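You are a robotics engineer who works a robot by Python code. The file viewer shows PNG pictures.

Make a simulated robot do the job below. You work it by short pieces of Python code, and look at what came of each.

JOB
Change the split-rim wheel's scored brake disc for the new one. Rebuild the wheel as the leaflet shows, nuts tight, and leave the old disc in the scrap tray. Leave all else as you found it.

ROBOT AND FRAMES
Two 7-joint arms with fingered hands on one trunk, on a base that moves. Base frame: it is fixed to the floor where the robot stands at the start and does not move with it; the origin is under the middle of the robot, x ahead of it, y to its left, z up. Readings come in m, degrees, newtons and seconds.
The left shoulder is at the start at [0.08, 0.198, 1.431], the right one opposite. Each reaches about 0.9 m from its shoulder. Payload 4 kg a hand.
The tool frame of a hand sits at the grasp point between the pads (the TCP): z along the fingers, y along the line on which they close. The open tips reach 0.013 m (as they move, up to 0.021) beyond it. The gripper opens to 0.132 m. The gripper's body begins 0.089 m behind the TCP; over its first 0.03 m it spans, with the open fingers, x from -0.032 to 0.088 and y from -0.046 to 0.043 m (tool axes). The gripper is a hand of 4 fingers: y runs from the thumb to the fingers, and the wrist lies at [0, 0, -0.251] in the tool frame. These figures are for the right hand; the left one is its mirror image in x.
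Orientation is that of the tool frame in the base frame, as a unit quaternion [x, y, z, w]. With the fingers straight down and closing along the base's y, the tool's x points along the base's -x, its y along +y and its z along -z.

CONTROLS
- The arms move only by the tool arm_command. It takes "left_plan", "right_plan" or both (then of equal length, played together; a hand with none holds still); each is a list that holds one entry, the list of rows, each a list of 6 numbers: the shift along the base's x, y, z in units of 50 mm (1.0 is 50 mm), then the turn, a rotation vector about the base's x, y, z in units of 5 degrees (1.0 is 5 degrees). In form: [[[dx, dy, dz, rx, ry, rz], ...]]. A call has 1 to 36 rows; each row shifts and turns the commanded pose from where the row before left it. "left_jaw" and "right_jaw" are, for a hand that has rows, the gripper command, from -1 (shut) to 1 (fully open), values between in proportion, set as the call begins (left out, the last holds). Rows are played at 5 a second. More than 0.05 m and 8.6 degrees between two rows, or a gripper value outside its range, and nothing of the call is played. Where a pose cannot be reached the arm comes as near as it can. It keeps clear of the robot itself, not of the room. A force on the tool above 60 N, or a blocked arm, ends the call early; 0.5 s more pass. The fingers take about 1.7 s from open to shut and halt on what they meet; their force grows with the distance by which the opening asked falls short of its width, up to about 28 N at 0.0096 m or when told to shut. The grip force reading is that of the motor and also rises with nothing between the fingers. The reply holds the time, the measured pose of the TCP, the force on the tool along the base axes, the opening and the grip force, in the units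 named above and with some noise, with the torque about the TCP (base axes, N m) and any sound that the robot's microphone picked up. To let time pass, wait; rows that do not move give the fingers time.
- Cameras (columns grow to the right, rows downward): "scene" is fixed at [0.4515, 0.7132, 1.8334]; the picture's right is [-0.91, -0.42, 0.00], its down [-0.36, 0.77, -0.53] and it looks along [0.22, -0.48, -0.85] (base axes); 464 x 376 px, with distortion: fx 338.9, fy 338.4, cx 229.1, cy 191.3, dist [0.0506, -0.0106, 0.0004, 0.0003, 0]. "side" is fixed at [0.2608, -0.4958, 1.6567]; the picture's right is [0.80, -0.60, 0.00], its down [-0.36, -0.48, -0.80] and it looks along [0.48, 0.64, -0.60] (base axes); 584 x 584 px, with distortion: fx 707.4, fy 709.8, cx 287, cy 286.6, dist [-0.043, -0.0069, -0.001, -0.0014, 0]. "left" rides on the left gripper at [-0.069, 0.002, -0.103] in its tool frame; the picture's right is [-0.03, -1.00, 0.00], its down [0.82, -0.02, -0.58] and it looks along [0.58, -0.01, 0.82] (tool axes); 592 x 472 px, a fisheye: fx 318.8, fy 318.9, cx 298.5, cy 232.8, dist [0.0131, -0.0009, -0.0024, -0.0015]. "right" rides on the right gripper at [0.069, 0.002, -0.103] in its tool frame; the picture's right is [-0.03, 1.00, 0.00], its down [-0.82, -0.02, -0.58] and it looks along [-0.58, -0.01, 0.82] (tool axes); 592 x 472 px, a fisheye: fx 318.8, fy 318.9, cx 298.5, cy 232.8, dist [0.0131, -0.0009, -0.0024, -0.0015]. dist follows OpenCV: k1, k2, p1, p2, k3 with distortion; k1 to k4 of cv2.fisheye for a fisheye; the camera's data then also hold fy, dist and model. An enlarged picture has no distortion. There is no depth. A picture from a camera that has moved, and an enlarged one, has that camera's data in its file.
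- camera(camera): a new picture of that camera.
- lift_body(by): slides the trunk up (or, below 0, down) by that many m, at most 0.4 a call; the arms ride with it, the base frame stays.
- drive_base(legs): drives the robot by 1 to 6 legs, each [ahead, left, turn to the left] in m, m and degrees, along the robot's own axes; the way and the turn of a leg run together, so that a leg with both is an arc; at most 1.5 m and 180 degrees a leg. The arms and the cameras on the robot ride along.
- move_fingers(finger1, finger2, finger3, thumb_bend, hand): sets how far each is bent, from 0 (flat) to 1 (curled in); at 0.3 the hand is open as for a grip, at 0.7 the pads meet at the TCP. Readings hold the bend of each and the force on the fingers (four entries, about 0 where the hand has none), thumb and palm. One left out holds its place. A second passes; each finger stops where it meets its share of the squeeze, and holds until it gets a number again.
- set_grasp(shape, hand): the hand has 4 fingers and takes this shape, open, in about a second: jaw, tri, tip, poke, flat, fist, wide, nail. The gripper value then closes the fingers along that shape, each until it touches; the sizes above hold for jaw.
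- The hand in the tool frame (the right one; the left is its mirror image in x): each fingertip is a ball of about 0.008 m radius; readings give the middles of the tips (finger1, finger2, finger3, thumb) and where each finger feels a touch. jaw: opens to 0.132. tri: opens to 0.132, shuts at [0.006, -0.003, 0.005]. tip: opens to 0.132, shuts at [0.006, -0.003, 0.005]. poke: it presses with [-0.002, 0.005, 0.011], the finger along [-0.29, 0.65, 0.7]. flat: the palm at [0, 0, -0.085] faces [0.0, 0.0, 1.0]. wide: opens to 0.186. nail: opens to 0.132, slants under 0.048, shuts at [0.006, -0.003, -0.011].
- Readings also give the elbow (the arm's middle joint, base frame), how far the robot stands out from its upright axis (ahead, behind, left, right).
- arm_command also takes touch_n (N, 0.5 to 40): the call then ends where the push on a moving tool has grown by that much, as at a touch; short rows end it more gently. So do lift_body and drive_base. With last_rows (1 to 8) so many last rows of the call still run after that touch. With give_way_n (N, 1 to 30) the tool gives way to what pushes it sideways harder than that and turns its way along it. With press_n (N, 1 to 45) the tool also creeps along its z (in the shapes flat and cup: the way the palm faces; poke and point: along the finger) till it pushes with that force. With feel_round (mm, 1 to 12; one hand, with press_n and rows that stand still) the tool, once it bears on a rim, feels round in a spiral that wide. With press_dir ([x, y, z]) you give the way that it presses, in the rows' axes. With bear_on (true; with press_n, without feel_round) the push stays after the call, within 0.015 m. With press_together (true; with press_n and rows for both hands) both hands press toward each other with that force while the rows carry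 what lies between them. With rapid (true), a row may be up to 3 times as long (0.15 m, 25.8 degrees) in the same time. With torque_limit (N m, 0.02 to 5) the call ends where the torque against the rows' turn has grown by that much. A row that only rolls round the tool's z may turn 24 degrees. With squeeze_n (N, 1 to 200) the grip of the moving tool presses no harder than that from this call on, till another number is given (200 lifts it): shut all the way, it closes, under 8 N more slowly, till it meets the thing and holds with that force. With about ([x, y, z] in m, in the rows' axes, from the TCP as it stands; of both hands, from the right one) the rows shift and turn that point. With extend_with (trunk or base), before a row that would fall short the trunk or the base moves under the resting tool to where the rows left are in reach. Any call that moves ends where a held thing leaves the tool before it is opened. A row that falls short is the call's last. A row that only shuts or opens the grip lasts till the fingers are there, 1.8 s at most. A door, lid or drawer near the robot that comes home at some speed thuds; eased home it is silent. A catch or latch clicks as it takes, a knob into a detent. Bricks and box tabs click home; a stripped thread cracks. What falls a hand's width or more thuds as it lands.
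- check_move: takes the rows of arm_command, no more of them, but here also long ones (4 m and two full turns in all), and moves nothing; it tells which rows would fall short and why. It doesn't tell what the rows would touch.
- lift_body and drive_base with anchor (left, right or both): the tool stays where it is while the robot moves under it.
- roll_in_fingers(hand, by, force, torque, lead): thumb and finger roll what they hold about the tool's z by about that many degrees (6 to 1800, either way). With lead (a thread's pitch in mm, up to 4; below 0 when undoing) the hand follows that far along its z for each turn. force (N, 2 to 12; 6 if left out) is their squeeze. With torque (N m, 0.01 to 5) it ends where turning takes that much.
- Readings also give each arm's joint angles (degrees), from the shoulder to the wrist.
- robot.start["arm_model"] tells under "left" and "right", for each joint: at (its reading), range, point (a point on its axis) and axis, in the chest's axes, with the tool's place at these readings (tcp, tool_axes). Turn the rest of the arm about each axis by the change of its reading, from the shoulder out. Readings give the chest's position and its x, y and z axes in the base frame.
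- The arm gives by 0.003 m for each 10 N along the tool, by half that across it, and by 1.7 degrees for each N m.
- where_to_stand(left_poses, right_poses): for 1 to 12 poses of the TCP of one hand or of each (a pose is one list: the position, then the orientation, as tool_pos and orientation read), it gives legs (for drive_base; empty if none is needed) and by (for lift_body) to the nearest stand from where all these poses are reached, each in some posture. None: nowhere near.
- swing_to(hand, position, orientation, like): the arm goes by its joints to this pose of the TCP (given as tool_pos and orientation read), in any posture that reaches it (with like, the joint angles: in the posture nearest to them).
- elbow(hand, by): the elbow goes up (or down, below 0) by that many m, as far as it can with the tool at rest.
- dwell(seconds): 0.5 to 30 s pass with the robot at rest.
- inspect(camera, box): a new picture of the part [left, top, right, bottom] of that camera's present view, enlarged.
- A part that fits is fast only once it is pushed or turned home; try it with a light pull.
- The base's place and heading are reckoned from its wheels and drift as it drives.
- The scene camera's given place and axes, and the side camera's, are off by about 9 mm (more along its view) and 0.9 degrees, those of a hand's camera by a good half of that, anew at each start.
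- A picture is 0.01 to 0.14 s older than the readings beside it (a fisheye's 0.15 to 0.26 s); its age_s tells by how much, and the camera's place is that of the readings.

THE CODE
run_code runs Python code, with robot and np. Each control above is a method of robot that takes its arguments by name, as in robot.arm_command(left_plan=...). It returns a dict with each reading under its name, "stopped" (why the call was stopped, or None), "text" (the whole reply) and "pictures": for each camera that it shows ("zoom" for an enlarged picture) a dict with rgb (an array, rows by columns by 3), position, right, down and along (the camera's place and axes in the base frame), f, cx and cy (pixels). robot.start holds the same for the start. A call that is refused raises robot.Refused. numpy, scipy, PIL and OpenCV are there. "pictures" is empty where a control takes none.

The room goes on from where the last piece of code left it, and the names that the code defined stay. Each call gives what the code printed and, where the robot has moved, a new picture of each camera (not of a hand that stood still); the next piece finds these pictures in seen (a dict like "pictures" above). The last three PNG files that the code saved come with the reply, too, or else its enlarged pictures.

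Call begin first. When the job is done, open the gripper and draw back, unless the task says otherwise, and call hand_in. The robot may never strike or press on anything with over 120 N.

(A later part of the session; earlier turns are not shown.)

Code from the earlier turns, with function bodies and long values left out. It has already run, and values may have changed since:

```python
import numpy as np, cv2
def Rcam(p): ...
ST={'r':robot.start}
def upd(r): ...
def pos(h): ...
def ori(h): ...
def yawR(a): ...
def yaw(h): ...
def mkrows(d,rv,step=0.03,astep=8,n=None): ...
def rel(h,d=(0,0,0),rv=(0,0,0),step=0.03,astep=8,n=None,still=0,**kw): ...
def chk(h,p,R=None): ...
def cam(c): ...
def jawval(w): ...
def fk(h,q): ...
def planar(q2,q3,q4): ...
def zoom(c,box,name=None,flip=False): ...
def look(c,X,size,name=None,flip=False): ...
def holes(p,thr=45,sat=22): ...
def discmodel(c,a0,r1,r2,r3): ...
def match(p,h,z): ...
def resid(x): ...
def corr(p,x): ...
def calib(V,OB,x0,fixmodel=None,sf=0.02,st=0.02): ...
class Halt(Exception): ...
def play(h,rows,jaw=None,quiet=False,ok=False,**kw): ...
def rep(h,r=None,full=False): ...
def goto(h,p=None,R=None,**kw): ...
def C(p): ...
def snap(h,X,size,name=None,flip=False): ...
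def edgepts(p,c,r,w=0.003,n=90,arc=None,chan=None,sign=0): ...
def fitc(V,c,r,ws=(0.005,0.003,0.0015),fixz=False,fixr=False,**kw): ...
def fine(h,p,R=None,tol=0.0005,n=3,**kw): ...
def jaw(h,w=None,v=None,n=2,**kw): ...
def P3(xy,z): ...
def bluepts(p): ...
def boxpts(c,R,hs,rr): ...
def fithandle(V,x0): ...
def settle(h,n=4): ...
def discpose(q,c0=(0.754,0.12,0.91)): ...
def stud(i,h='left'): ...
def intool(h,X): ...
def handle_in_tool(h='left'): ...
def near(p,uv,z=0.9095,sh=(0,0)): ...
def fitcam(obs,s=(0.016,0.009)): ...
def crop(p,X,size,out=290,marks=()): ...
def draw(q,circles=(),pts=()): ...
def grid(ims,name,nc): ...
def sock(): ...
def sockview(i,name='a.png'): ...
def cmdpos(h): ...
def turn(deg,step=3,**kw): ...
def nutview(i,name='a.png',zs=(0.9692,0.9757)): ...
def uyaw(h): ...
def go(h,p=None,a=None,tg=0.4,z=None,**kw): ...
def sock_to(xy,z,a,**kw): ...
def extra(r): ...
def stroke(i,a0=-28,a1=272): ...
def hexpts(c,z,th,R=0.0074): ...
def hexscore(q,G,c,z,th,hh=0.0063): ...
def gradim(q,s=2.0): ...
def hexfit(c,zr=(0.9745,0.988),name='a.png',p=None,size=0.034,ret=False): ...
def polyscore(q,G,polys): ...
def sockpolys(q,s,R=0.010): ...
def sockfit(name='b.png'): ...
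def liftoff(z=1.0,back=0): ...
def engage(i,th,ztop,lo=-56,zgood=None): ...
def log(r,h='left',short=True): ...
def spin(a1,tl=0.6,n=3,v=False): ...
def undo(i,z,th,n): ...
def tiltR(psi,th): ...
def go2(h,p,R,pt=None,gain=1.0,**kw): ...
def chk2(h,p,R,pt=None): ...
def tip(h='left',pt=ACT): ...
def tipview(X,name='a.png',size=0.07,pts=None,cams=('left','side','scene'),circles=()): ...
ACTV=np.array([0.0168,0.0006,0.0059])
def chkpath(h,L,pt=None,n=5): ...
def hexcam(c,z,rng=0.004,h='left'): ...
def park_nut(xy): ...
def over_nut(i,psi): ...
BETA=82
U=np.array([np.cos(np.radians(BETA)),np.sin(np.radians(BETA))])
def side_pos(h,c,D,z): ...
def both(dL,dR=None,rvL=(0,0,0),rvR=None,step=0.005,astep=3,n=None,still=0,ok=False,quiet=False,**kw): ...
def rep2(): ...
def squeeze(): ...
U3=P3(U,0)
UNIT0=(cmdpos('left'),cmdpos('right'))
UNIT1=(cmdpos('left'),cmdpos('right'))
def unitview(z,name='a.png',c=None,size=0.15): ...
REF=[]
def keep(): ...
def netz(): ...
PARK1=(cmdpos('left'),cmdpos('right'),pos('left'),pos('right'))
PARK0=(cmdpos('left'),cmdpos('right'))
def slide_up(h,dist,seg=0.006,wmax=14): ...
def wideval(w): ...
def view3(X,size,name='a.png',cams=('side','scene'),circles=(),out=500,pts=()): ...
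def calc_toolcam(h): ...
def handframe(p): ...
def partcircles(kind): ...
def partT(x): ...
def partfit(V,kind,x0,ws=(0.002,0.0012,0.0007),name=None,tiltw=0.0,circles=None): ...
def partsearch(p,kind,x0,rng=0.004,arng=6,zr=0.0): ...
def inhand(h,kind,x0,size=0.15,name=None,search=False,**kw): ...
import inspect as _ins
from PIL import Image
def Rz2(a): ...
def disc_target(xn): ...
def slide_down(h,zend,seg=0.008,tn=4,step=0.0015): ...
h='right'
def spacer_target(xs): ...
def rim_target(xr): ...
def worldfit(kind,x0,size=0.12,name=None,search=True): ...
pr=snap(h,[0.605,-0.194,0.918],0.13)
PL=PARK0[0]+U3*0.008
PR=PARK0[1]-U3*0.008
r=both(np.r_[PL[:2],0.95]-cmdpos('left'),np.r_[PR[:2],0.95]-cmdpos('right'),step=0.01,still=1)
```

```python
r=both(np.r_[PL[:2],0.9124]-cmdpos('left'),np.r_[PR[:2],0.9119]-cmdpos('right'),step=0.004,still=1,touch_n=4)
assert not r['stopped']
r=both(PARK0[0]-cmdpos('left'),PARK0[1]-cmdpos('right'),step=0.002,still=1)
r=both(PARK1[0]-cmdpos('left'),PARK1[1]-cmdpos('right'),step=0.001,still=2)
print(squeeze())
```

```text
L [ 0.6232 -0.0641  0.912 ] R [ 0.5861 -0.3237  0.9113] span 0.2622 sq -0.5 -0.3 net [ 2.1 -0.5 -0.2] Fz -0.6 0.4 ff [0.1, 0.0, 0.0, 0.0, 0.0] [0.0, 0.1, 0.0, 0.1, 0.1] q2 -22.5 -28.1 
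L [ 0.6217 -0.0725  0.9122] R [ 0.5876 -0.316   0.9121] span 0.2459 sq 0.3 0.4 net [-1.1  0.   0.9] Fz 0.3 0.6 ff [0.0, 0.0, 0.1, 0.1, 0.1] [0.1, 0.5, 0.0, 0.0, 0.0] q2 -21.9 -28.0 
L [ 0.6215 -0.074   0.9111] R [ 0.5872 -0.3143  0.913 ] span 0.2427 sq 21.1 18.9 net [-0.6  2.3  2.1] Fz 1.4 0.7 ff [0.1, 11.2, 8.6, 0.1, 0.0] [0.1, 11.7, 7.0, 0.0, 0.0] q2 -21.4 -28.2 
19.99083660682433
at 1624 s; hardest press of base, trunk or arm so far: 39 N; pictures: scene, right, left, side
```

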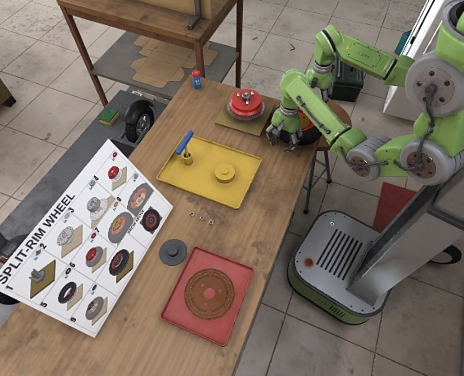

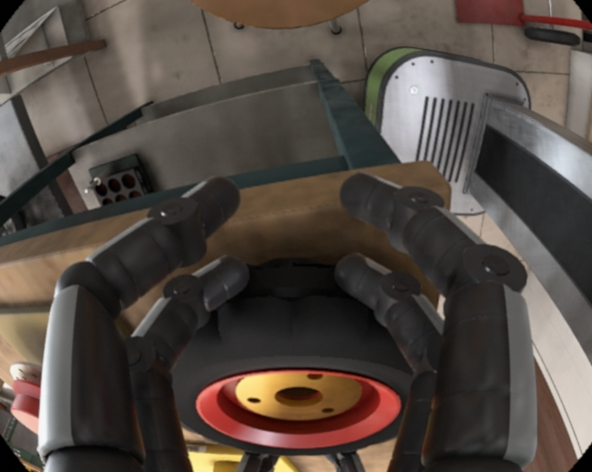

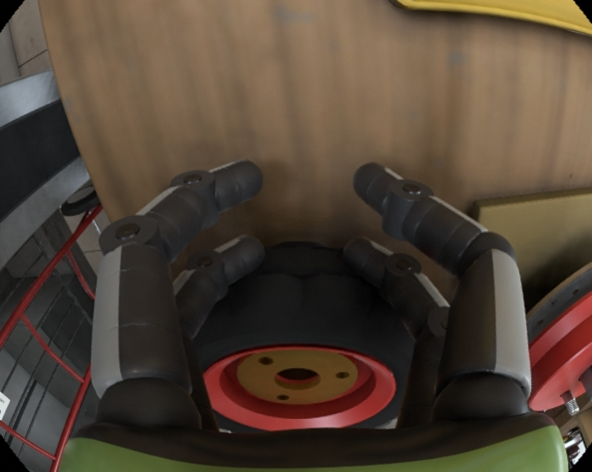

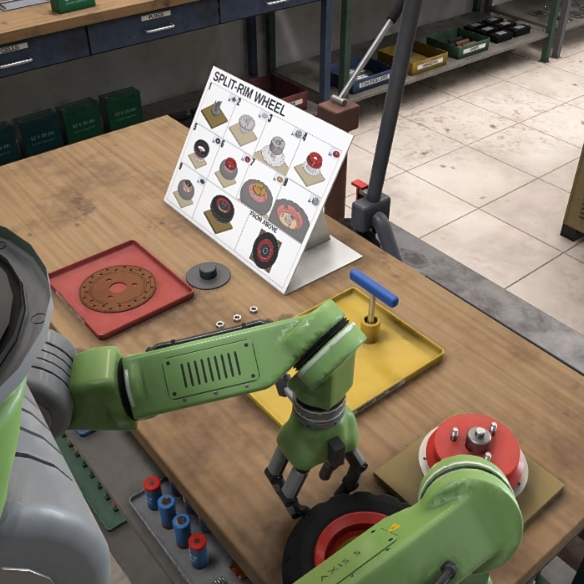

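```python
r=both(np.array([0,0,0.012]),step=0.002,still=2)
print('netz',netz())
def ringfit(V,x0,search=True,name=None):
    out=[]; ims=[]
    for p in V:
        x=np.array(x0,float)
        if search: x=partsearch(p,'ring',x,0.003,3,0.004)
        out.append(partfit([p],'ring',x,tiltw=0.5)); ims+=ST['ims']
    if name: grid(ims,name,len(ims))
    return out
RF=[]
for k,R_ in enumerate(REF):
    z=(R_['pl'][2]+R_['pr'][2])/2+0.0025
    RF.append(ringfit([R_['L'],R_['R']],[0.805,-0.173,z,2,0,0]))
def ringnow(name=None,size=0.15,a0=2.5):
    c=(pos('left')+pos('right'))/2+np.array([0,0,0.002])
    V=[snap('left',c,size),snap('right',c,size)]
    return ringfit(V,[c[0],c[1],c[2],a0,0,0],name=name),V
print('now'); g,V=ringnow('a.png')
```

```text
L [ 0.6211 -0.076   0.9198] R [ 0.5872 -0.3139  0.9218] span 0.2403 sq 18.6 17.4 net [ 0.7  1.1 -8. ] Fz -4.2 -3.8 ff [0.0, 9.7, 7.5, 0.0, 0.1] [0.0, 10.4, 6.8, 0.1, 0.1] q2 -22.1 -29.1 
netz -8.0
ring xyz mm [ 802.53 -171.05  979.24] angle 2.03 tilt -0.36 0.46 med 0.10 n 78/108
ring xyz mm [ 805.42 -174.94  978.95] angle 2.63 tilt 0.22 0.42 med 0.15 n 89/108
ring xyz mm [ 803.75 -170.78  987.65] angle 2.08 tilt 0.14 0.23 med 0.08 n 100/108
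ring xyz mm [ 804.1  -176.02  987.29] angle 2.10 tilt 0.48 0.26 med 0.14 n 98/108
ring xyz mm [ 803.66 -171.41  999.65] angle 2.15 tilt 0.24 0.26 med 0.08 n 97/108
ring xyz mm [ 805.9  -173.91  998.29] angle 2.50 tilt 0.26 0.42 med 0.12 n 93/108
ring xyz mm [ 804.55 -170.98 1034.22] angle 2.21 tilt 0.19 0.50 med 0.11 n 101/108
ring xyz mm [ 806.26 -174.54 1034.49] angle 2.53 tilt 0.37 0.55 med 0.13 n 94/108
now
ring xyz mm [ 602.71 -192.49  922.75] angle 2.30 tilt -0.59 0.48 med 0.11 n 105/108
ring xyz mm [ 603.05 -194.96  922.86] angle 2.69 tilt -0.34 0.55 med 0.11 n 97/108
at 1626 s; hardest press of base, trunk or arm so far: 39 N; pictures: scene, right, left, side, a.png
```

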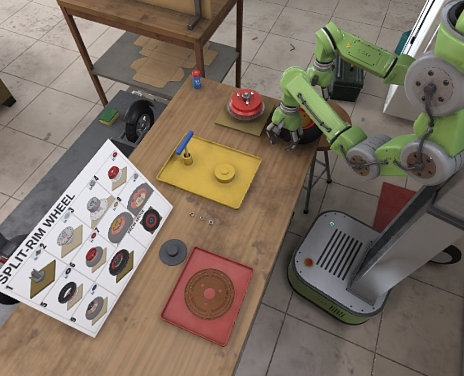

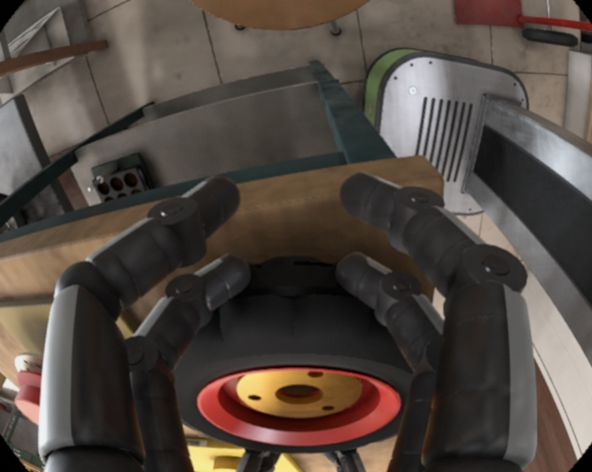

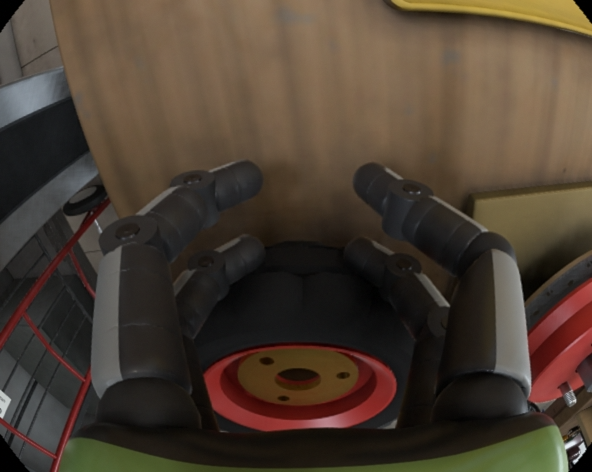

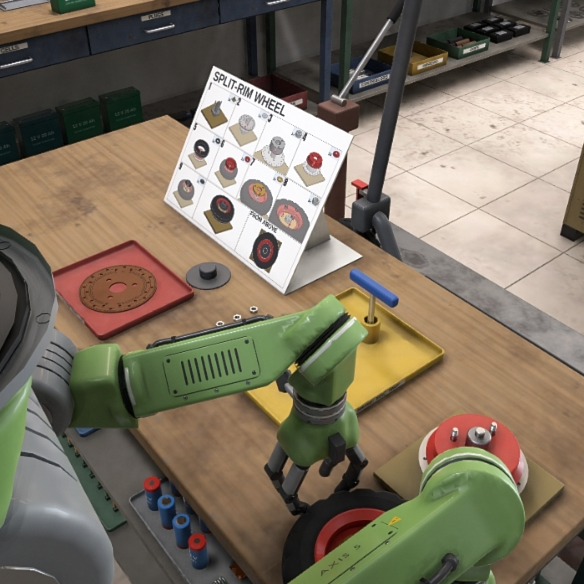

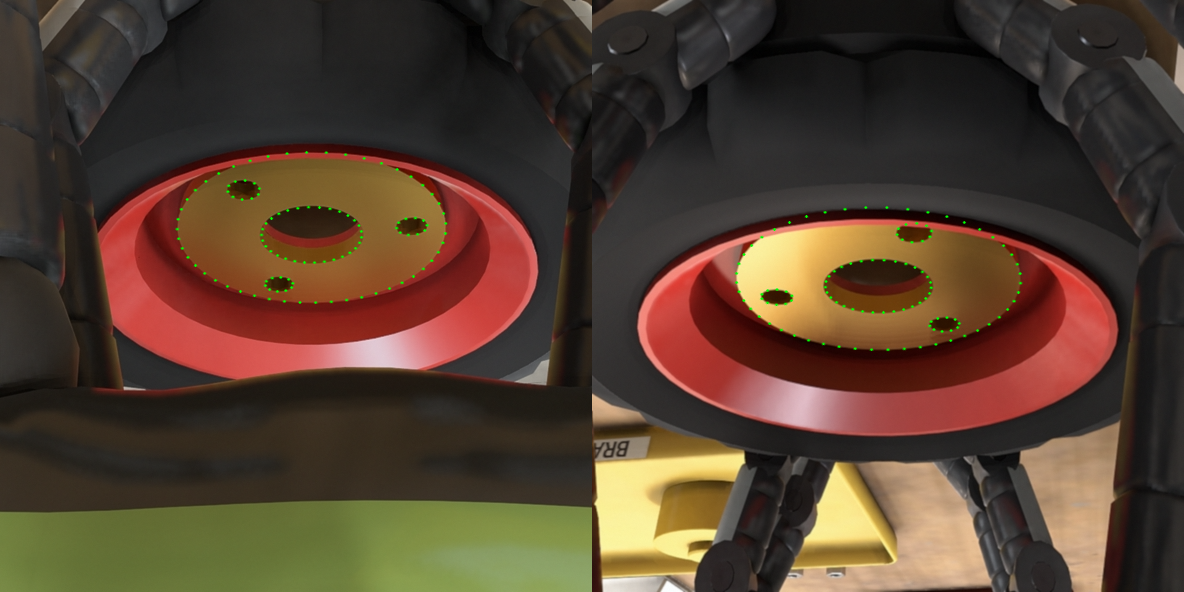

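```python
def hold_ok():
    s=squeeze(); n=netz()
    if s<13 or n>-5: raise Halt('hold %.1f %.1f'%(s,n))
r=both(np.array([0,0,0.05]),step=0.004,still=1); hold_ok()
r=both(np.array([0,0,1.0336-cmdpos('left')[2]]),step=0.004,still=1); hold_ok()
g,V=ringnow()
dL=REF[3]['cl']-cmdpos('left'); dR=REF[3]['cr']-cmdpos('right'); print(dL,dR)
for k in range(3):
    r=both(dL/3,dR/3,step=0.004,still=1); hold_ok()
g,V=ringnow('a.png')
```

```text
L [ 0.6209 -0.0743  0.9703] R [ 0.5875 -0.313   0.9716] span 0.2410 sq 19.5 18.5 net [-0.8  1.1 -8.2] Fz -4.6 -3.6 ff [0.0, 11.0, 8.6, 0.0, 0.0] [0.1, 11.6, 7.8, 0.0, 0.1] q2 -25.4 -32.4 
L [ 0.6212 -0.0753  1.0316] R [ 0.5877 -0.3137  1.0319] span 0.2407 sq 17.1 17.4 net [ 0.3 -0.3 -8.6] Fz -4.0 -4.6 ff [0.0, 10.0, 8.0, 0.1, 0.0] [0.1, 10.6, 7.5, 0.0, 0.0] q2 -30.2 -36.1 
ring xyz mm [ 603.62 -192.18 1031.69] angle 2.30 tilt -0.61 0.24 med 0.08 n 99/108
ring xyz mm [ 604.03 -195.87 1032.53] angle 2.74 tilt -0.17 0.29 med 0.11 n 95/108
[ 0.2004  0.0202 -0.0007] [ 0.2007  0.0209 -0.0013]
L [ 0.6877 -0.0677  1.0319] R [ 0.6548 -0.3068  1.0336] span 0.2414 sq 18.1 17.3 net [-0.2  0.9 -9.4] Fz -4.8 -4.6 ff [0.0, 10.2, 7.9, 0.1, 0.0] [0.0, 10.3, 7.6, 0.0, 0.1] q2 -15.2 -17.6 
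L [ 0.7549 -0.0617  1.0342] R [ 0.7199 -0.3     1.0336] span 0.2409 sq 16.9 16.5 net [ 0.1  0.3 -8.7] Fz -3.7 -5.0 ff [0.0, 9.4, 7.6, 0.1, 0.0] [0.0, 10.1, 6.9, 0.0, 0.0] q2 1.4 1.8 
L [ 0.8216 -0.0551  1.0337] R [ 0.7882 -0.2928  1.0344] span 0.2400 sq 15.3 14.9 net [-0.2  0.4 -9.5] Fz -4.7 -4.8 ff [0.0, 8.4, 7.7, 0.0, 0.0] [0.1, 9.5, 6.7, 0.0, 0.1] q2 19.7 22.7 
ring xyz mm [ 801.8  -171.55 1033.91] angle 2.47 tilt -0.17 0.64 med 0.09 n 101/108
ring xyz mm [ 803.85 -176.13 1033.04] angle 2.97 tilt 0.06 0.75 med 0.11 n 93/108
at 1645 s; hardest press of base, trunk or arm so far: 39 N; pictures: scene, right, left, side, a.png
```

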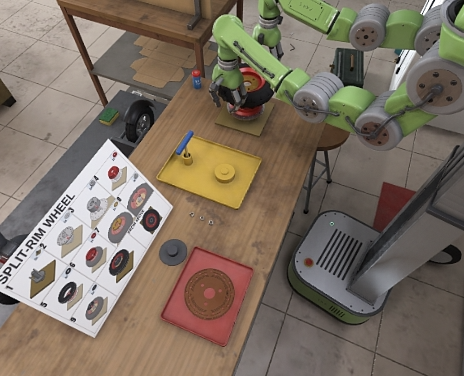

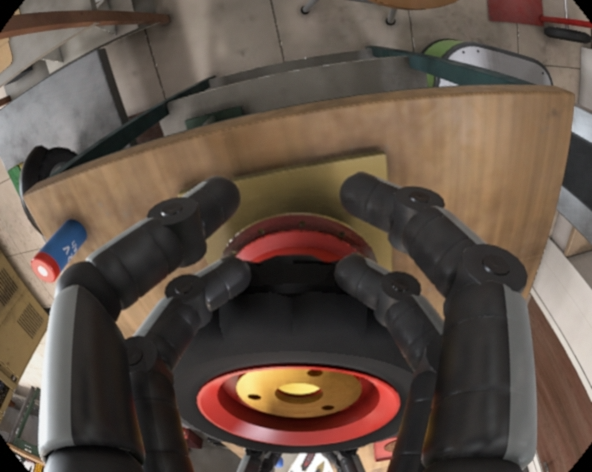

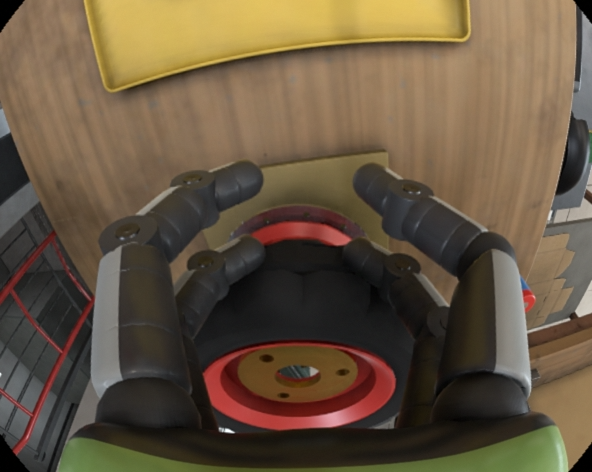

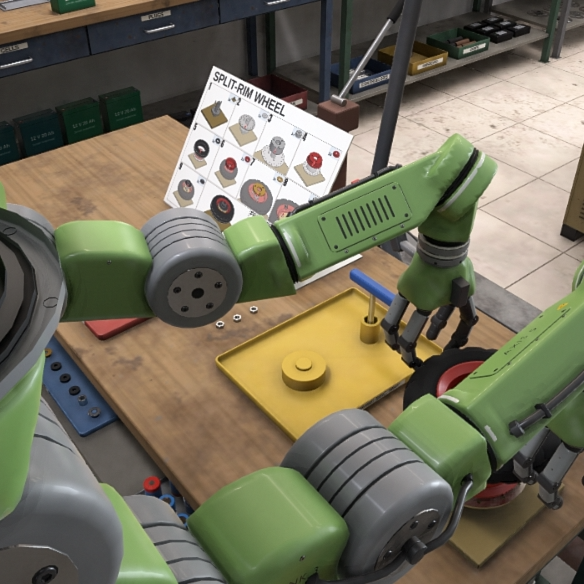

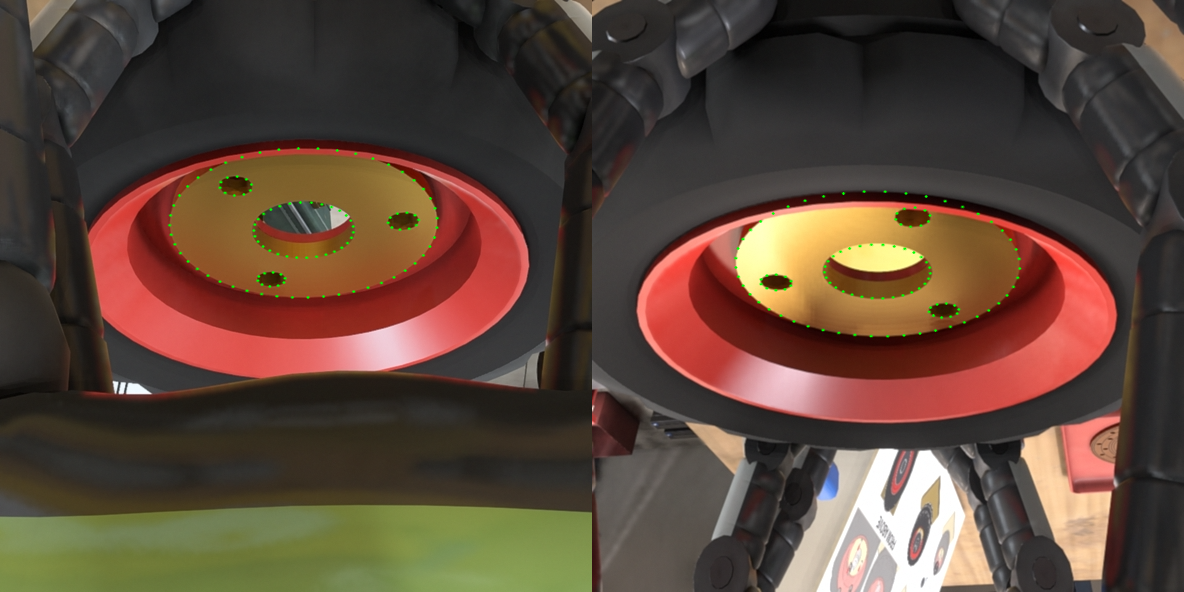

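```python
r=both(-U3*0.0009+np.array([0.0012,0.0006,0]),U3*0.0009+np.array([0.0012,0.0006,0]),step=0.001,still=1); hold_ok()
r=both(np.array([0,0,-0.032]),step=0.003,still=2,touch_n=5); hold_ok()
g,V=ringnow('a.png')
m=(g[0]+g[1])/2; print(m)
pc=snap('scene',[0.805,-0.172,0.98],0.25,'b.png')
```

```text
L [ 0.8219 -0.0541  1.0329] R [ 0.7889 -0.292   1.0336] span 0.2402 sq 17.7 16.9 net [ -0.3   0.8 -10.6] Fz -5.4 -5.2 ff [0.0, 10.2, 7.8, 0.0, 0.0] [0.0, 10.1, 8.0, 0.0, 0.0] q2 20.1 22.9 
L [ 0.8232 -0.0534  1.0006] R [ 0.7877 -0.2919  1.0006] span 0.2411 sq 18.4 18.0 net [  1.6   0.2 -10.1] Fz -5.0 -5.1 ff [0.1, 10.4, 8.7, 0.0, 0.1] [0.0, 10.6, 8.0, 0.1, 0.0] q2 20.5 23.4 
ring xyz mm [ 803.64 -172.47  999.98] angle 2.52 tilt -0.37 0.68 med 0.08 n 100/108
ring xyz mm [ 805.17 -173.38 1000.43] angle 2.78 tilt -0.01 0.69 med 0.12 n 98/108
[ 0.8044 -0.1729  1.0002  2.6479 -0.1891  0.6845]
at 1649 s; hardest press of base, trunk or arm so far: 39 N; pictures: scene, right, left, side, a.png, b.png
```

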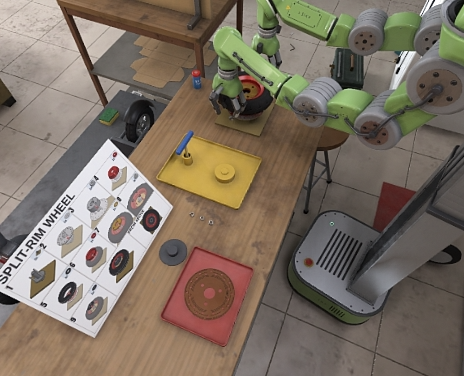

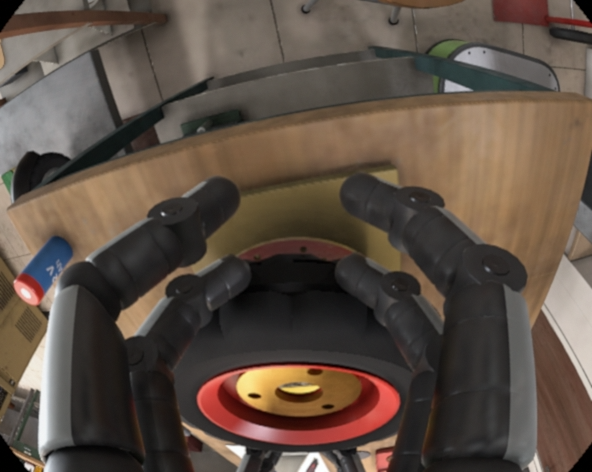

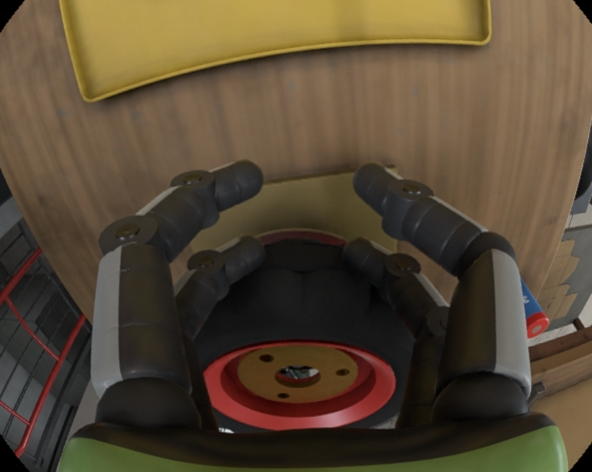

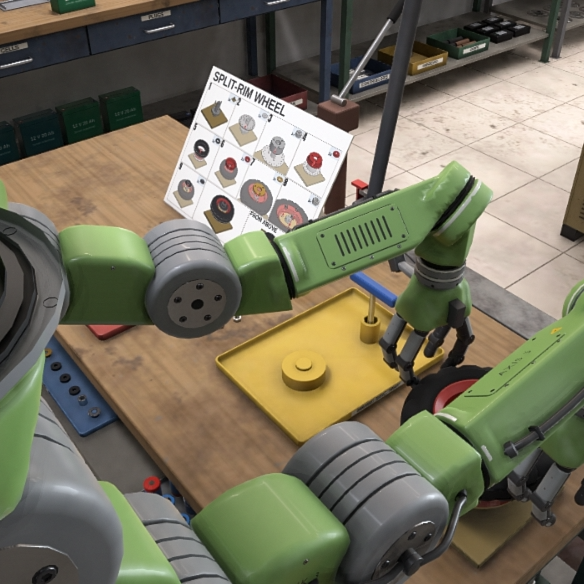

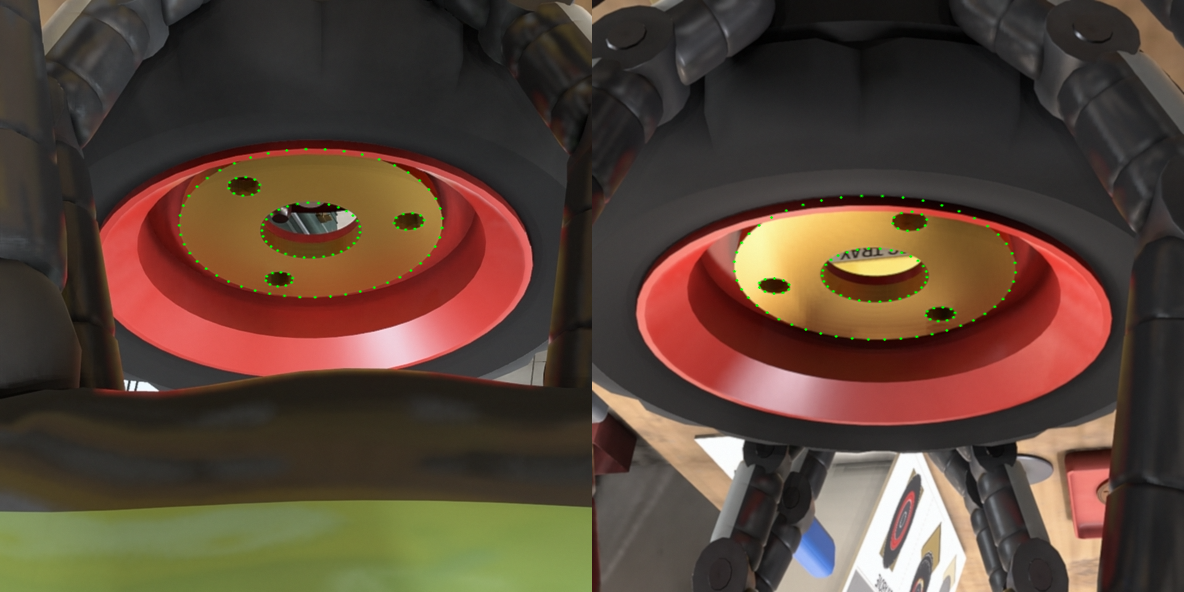

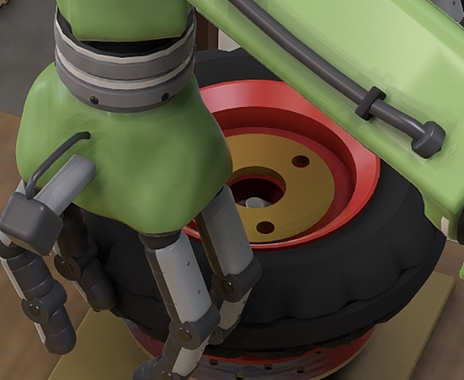

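```python
N3=np.array([-U[1],U[0],0])
def twist(deg,d=(0,0,0),**kw):
    v=np.radians(deg)*0.119*N3; return both(np.array(d)+v,np.array(d)-v,rvL=(0,0,deg),**kw)
r=twist(-0.4,(0,0,-0.002),step=0.001,still=1)
r=both(np.array([0,0,-0.009]),step=0.001,still=2,touch_n=3); hold_ok()
g,V=ringnow(size=0.11)
m=(g[0]+g[1])/2; print(m)
grid([np.asarray(V[0]['rgb']),np.asarray(V[1]['rgb'])],'a.png',2)
pc=snap('scene',[0.805,-0.172,0.985],0.11,'b.png')
```

```text
L [ 0.8229 -0.0548  0.998 ] R [ 0.787  -0.2924  0.9992] span 0.2403 sq 17.3 17.4 net [ 0.6 -0.1 -8. ] Fz -3.8 -4.2 ff [0.0, 9.8, 8.0, 0.1, 0.0] [0.0, 10.4, 7.4, 0.1, 0.1] q2 21.0 23.0 
L [ 0.8227 -0.0554  0.9901] R [ 0.7875 -0.291   0.99  ] span 0.2382 sq 17.3 17.6 net [ 0.  -0.3 -9.8] Fz -4.4 -5.4 ff [0.0, 9.4, 8.7, 0.0, 0.1] [0.1, 11.0, 7.0, 0.0, 0.1] q2 21.1 23.4 
ring xyz mm [ 804.33 -172.29  989.3 ] angle 2.12 tilt -0.04 0.75 med 0.06 n 106/108
ring xyz mm [ 804.59 -173.08  990.59] angle 2.42 tilt 0.19 0.79 med 0.07 n 104/108
[ 0.8045 -0.1727  0.9899  2.272   0.0726  0.7733]
at 1652 s; hardest press of base, trunk or arm so far: 39 N; pictures: scene, right, left, side, a.png, b.png
```

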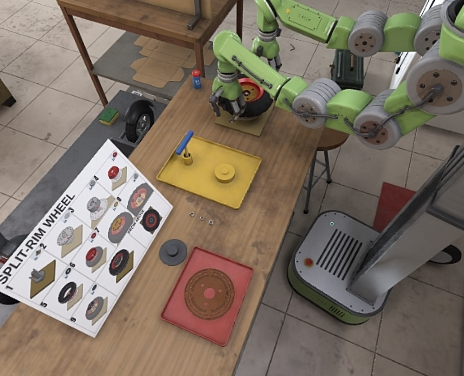

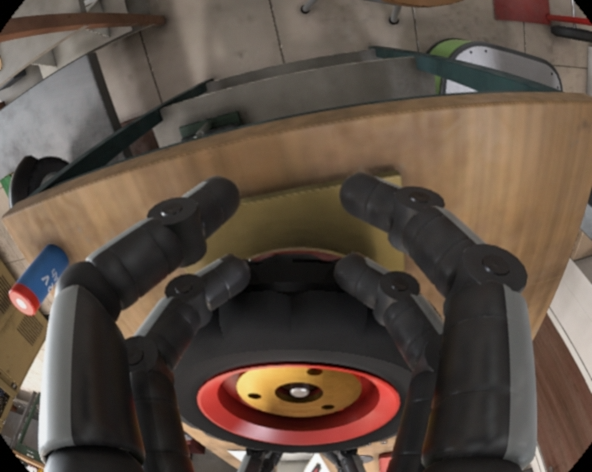

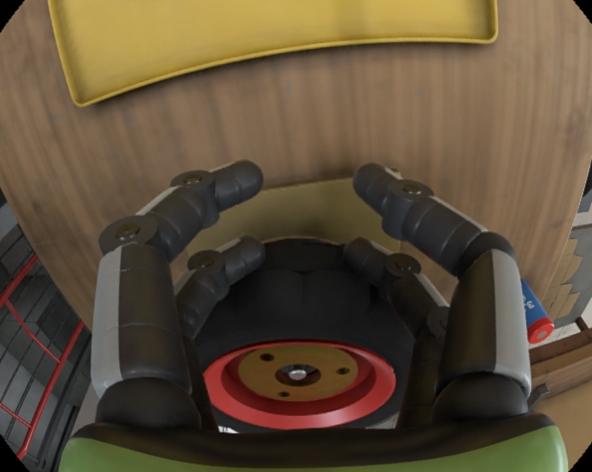

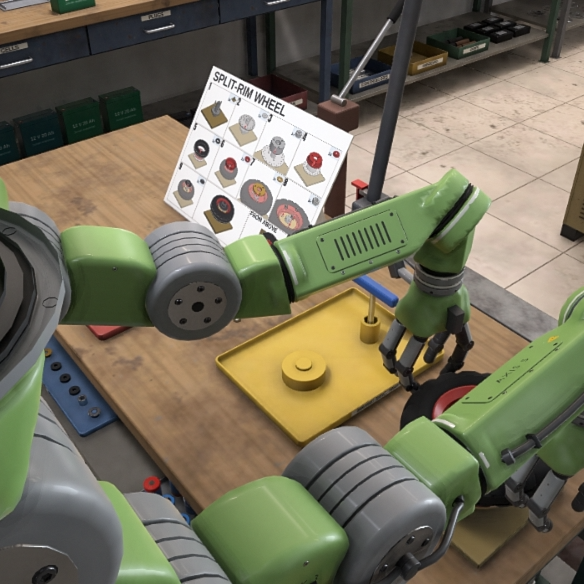

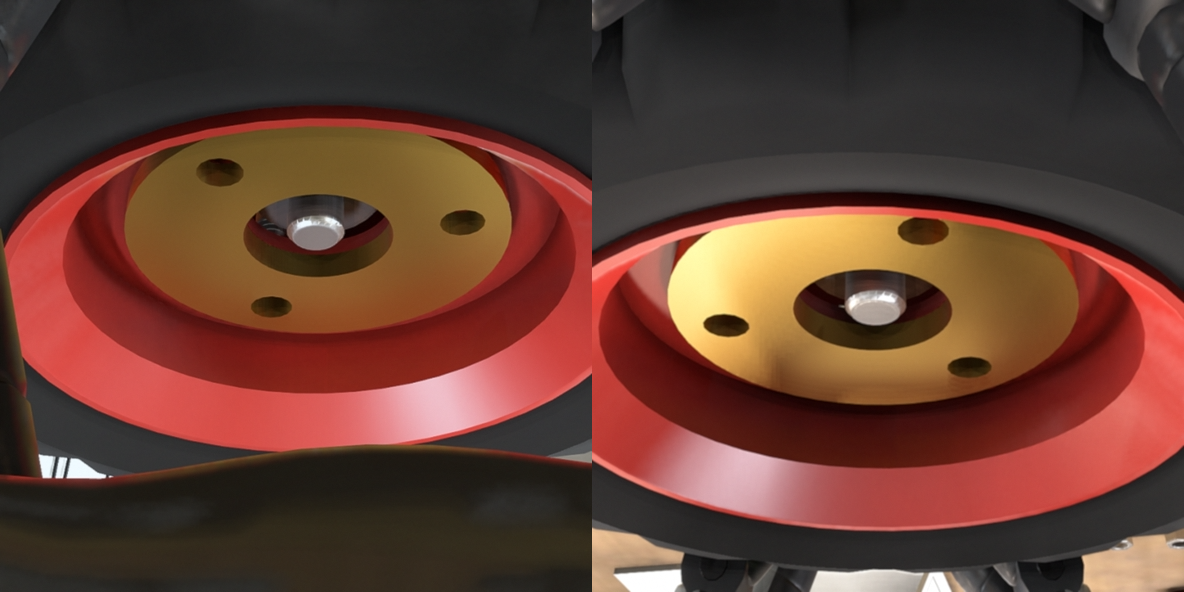

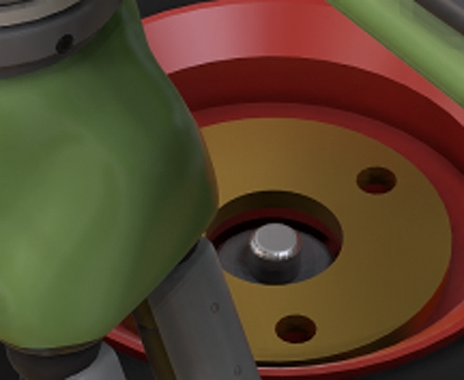

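```python
r=both(np.array([-0.0006,0,-0.003]),step=0.001,still=1)
r=both(np.array([0,0,-0.009]),step=0.001,still=2,touch_n=3)
g,V=ringnow(size=0.11)
m=(g[0]+g[1])/2; print(m)
grid([np.asarray(V[0]['rgb']),np.asarray(V[1]['rgb'])],'a.png',2)
pc=snap('scene',[0.805,-0.172,0.98],0.11,'b.png')
```

```text
L [ 0.8217 -0.0539  0.9846] R [ 0.7868 -0.2928  0.9871] span 0.2414 sq 17.3 17.2 net [-0.4  0.1 -7.6] Fz -3.9 -3.7 ff [0.1, 8.9, 8.9, 0.0, 0.0] [0.1, 11.0, 6.6, 0.1, 0.0] q2 20.9 23.4 
L [ 0.8211 -0.0545  0.9775] R [ 0.7869 -0.2916  0.9778] span 0.2396 sq 17.4 18.1 net [-0.5 -0.6 -8.1] Fz -3.9 -4.2 ff [0.1, 9.9, 9.0, 0.0, 0.1] [0.1, 11.1, 7.5, 0.0, 0.1] q2 21.3 23.7 
ring xyz mm [ 803.36 -172.28  976.01] angle 1.97 tilt -0.08 1.17 med 0.13 n 84/108
ring xyz mm [ 804.43 -174.94  977.79] angle 3.15 tilt 0.56 0.89 med 0.12 n 72/108
[ 0.8039 -0.1736  0.9769  2.5582  0.2407  1.0324]
at 1656 s; hardest press of base, trunk or arm so far: 39 N; pictures: scene, right, left, side, a.png, b.png
```

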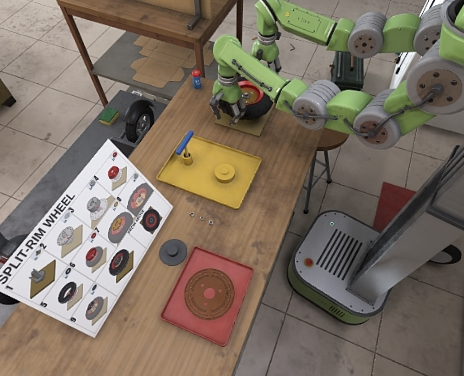

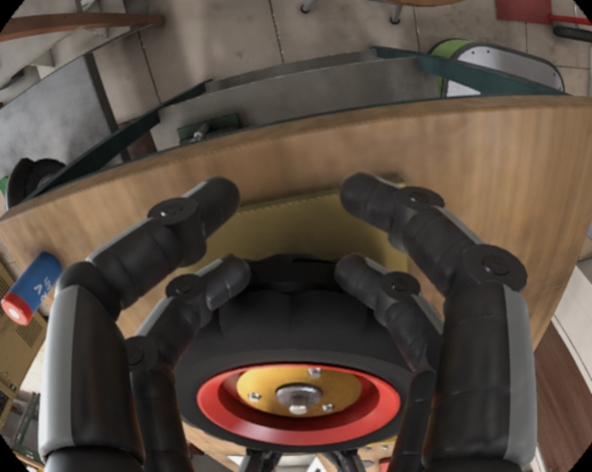

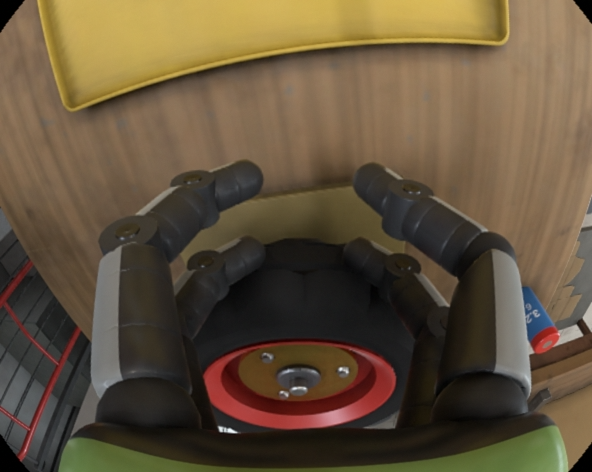

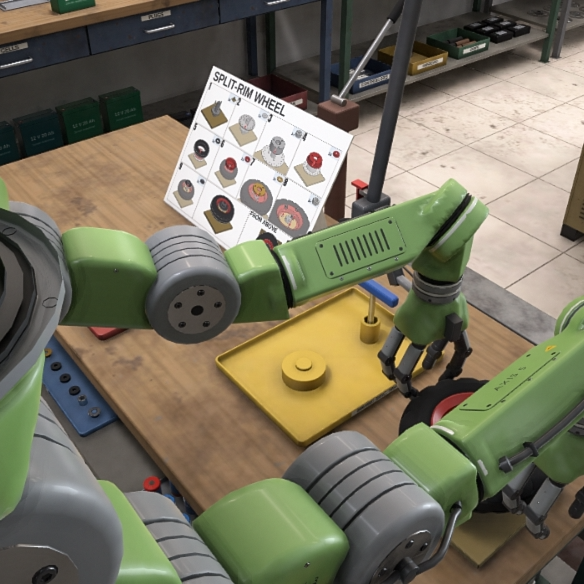

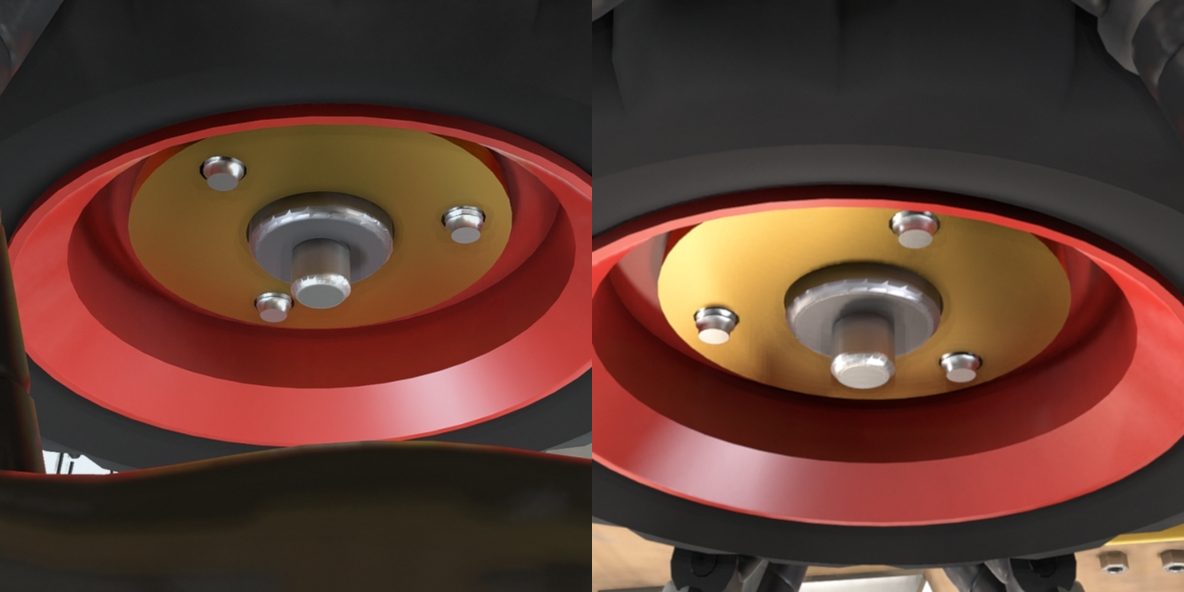

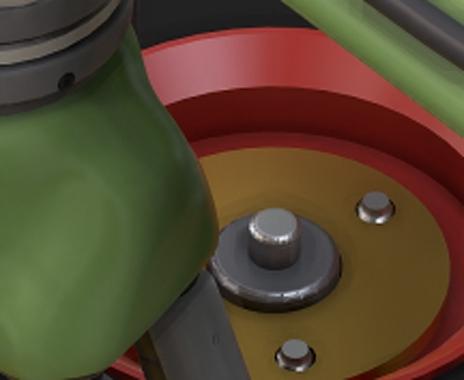

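```python
for k in range(9):
    r=both(np.array([0,0,-0.002]),step=0.001,still=2)
    if netz()>0.5: break
print(netz())
if netz()>-1:
    r=both(U3*0.008,-U3*0.008,step=0.001,still=1)
    r=both(U3*0.008,-U3*0.008,step=0.004,still=1)
    r=both(np.array([0,0,0.06]),step=0.01,still=1)
    unitview(0.97,'a.png',size=0.16)
```

```text
L [ 0.8221 -0.0534  0.9752] R [ 0.787  -0.2931  0.9762] span 0.2423 sq 16.7 17.4 net [ 0.1 -0.7 -9.9] Fz -5.4 -4.5 ff [0.0, 8.6, 9.2, 0.1, 0.0] [0.0, 11.3, 6.6, 0.0, 0.1] q2 21.3 23.9 
L [ 0.8222 -0.0529  0.9736] R [ 0.7876 -0.292   0.9744] span 0.2416 sq 17.0 16.9 net [-0.1  0.1 -9.1] Fz -4.8 -4.3 ff [0.0, 8.5, 9.0, 0.0, 0.0] [0.0, 11.0, 6.5, 0.0, 0.0] q2 21.3 23.9 
L [ 0.8229 -0.0536  0.9713] R [ 0.7866 -0.2916  0.9715] span 0.2408 sq 17.7 18.2 net [-0.3 -0.5 -8.5] Fz -4.3 -4.2 ff [0.0, 9.5, 8.7, 0.0, 0.0] [0.0, 10.8, 7.5, 0.0, 0.0] q2 21.6 24.0 
L [ 0.8223 -0.0543  0.9702] R [ 0.7862 -0.2924  0.9698] span 0.2408 sq 17.4 17.5 net [-0.2  0.  -7.2] Fz -3.3 -3.9 ff [0.0, 9.6, 8.6, 0.0, 0.1] [0.0, 10.7, 7.4, 0.1, 0.1] q2 21.7 24.1 
L [ 0.822  -0.0541  0.9693] R [ 0.7874 -0.2924  0.9695] span 0.2408 sq 17.2 18.0 net [-0.4 -0.8 -2.3] Fz -0.5 -1.8 ff [0.1, 9.5, 8.8, 0.0, 0.0] [0.0, 11.0, 7.6, 0.0, 0.0] q2 21.8 24.3 
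L [ 0.8221 -0.0542  0.9688] R [ 0.7874 -0.2924  0.9692] span 0.2407 sq 17.2 17.9 net [-2.5 -0.3  0.1] Fz 0.1 0.0 ff [0.1, 9.6, 9.1, 0.1, 0.1] [0.0, 11.0, 7.5, 0.0, 0.1] q2 22.0 24.4 
L [ 0.8229 -0.0542  0.968 ] R [ 0.7874 -0.2921  0.9686] span 0.2405 sq 18.0 18.9 net [-1.  -0.7  7.2] Fz 4.0 3.2 ff [0.1, 10.0, 9.1, 0.0, 0.0] [0.0, 11.5, 7.8, 0.0, 0.0] q2 22.3 24.7 
7.2
L [ 0.8226 -0.0519  0.9663] R [ 0.7868 -0.294   0.9659] span 0.2447 sq 1.5 2.3 net [ 0.4 -0.9  1.6] Fz 1.0 0.6 ff [0.1, 0.7, 1.7, 0.0, 0.0] [0.1, 1.8, 1.2, 0.1, 0.0] q2 21.5 24.4 
L [ 0.8228 -0.0437  0.966 ] R [ 0.7844 -0.3017  0.9671] span 0.2608 sq 0.3 1.2 net [-1.4 -0.7  0.2] Fz 0.3 -0.1 ff [0.0, 0.0, 0.1, 0.0, 0.0] [0.0, 0.0, 0.0, 0.0, 0.0] q2 21.2 23.8 
L [ 0.823  -0.0438  1.0256] R [ 0.7843 -0.3021  1.0264] span 0.2612 sq -0.2 0.4 net [ 0.4 -0.7 -1.1] Fz -0.8 -0.3 ff [0.1, 0.1, 0.1, 0.0, 0.1] [0.0, 0.0, 0.0, 0.0, 0.1] q2 20.0 22.3
at 1669 s; hardest press of base, trunk or arm so far: 39 N; pictures: scene, right, left, side, a.png
```

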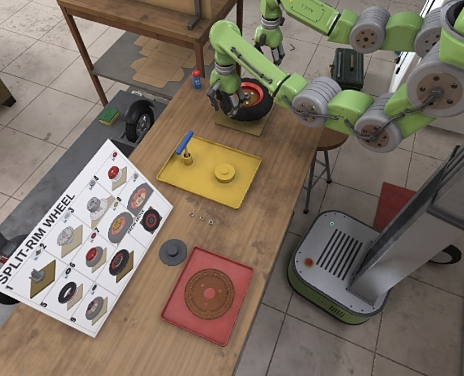

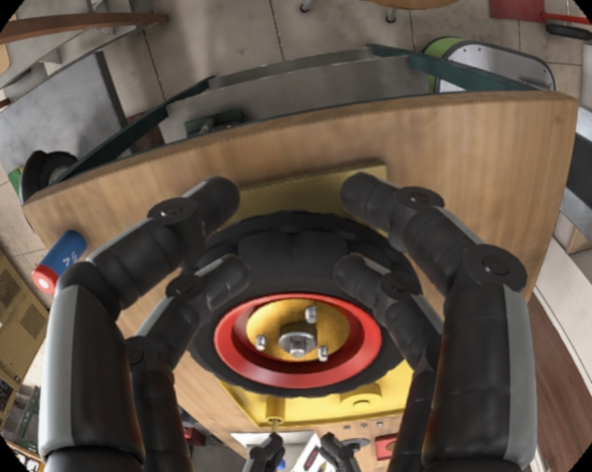

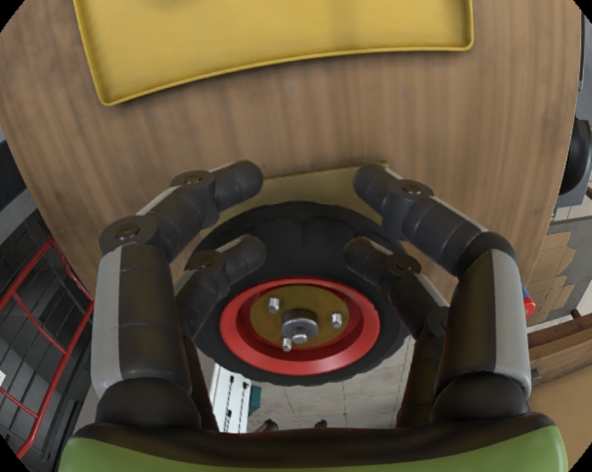

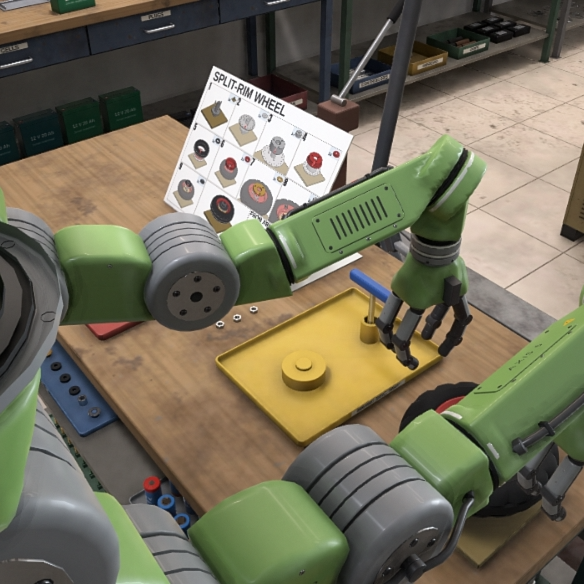

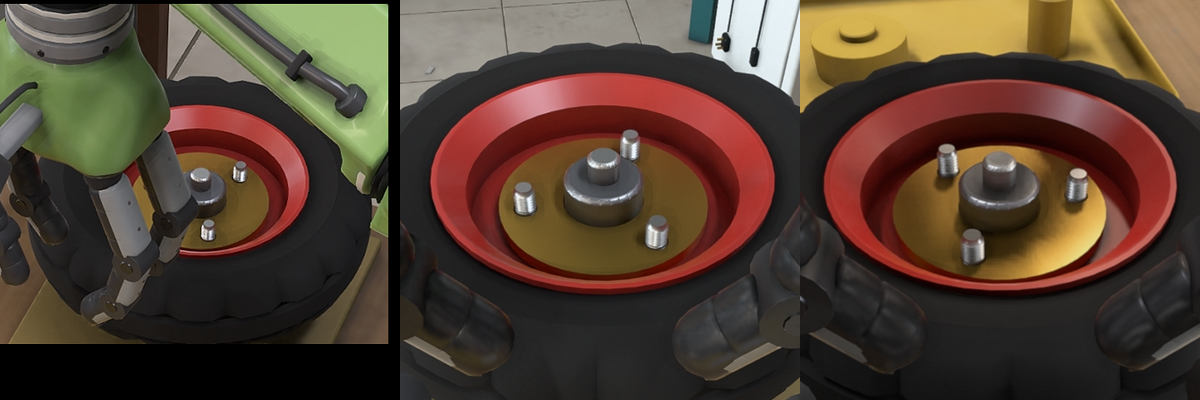

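```python
r=go('right',[0.72,-0.40,1.06],60,step=0.025)
r=go('right',[0.62,-0.52,1.06],10,step=0.025,still=1)
r=go('left',[0.76,0.0,1.06],60,step=0.025)
r=go('left',[0.70,0.30,1.06],45,step=0.025,still=1)
xw=worldfit('ring',[0.8048,-0.1726,0.9692,2.0,0,0],size=0.14,name='a.png')
print(ACTV)
```

```text
r p [ 0.7179 -0.4002  1.0613] yaw 60.2 tilt [ 0.3 -0.1] F [-0.1, 0.2, -0.1] M [0.04, -0.01, 0.03] gap 0.0352 grip 0.0 
r p [ 0.6191 -0.5196  1.0597] yaw 9.8 tilt [-0.2  0.1] F [0.4, 0.4, -0.1] M [0.03, 0.0, -0.02] gap 0.0352 grip 0.1 
l p [0.7603 0.0005 1.0594] yaw 60.2 tilt [-0.1  0.2] F [0.6, 0.3, -0.4] M [0.0, -0.01, -0.03] gap 0.0354 grip 0.1 
l p [0.699  0.3019 1.06  ] yaw 45.0 tilt [-0.1 -0. ] F [0.7, 0.3, -0.3] M [0.0, -0.02, 0.02] gap 0.0354 grip 0.1 
ring xyz mm [ 804.72 -172.23  969.77] angle 3.13 tilt -0.15 -0.03 med 0.09 n 168/216
[0.0168 0.0006 0.0059]
at 1679 s; hardest press of base, trunk or arm so far: 39 N; pictures: scene, right, left, side, a.png
```

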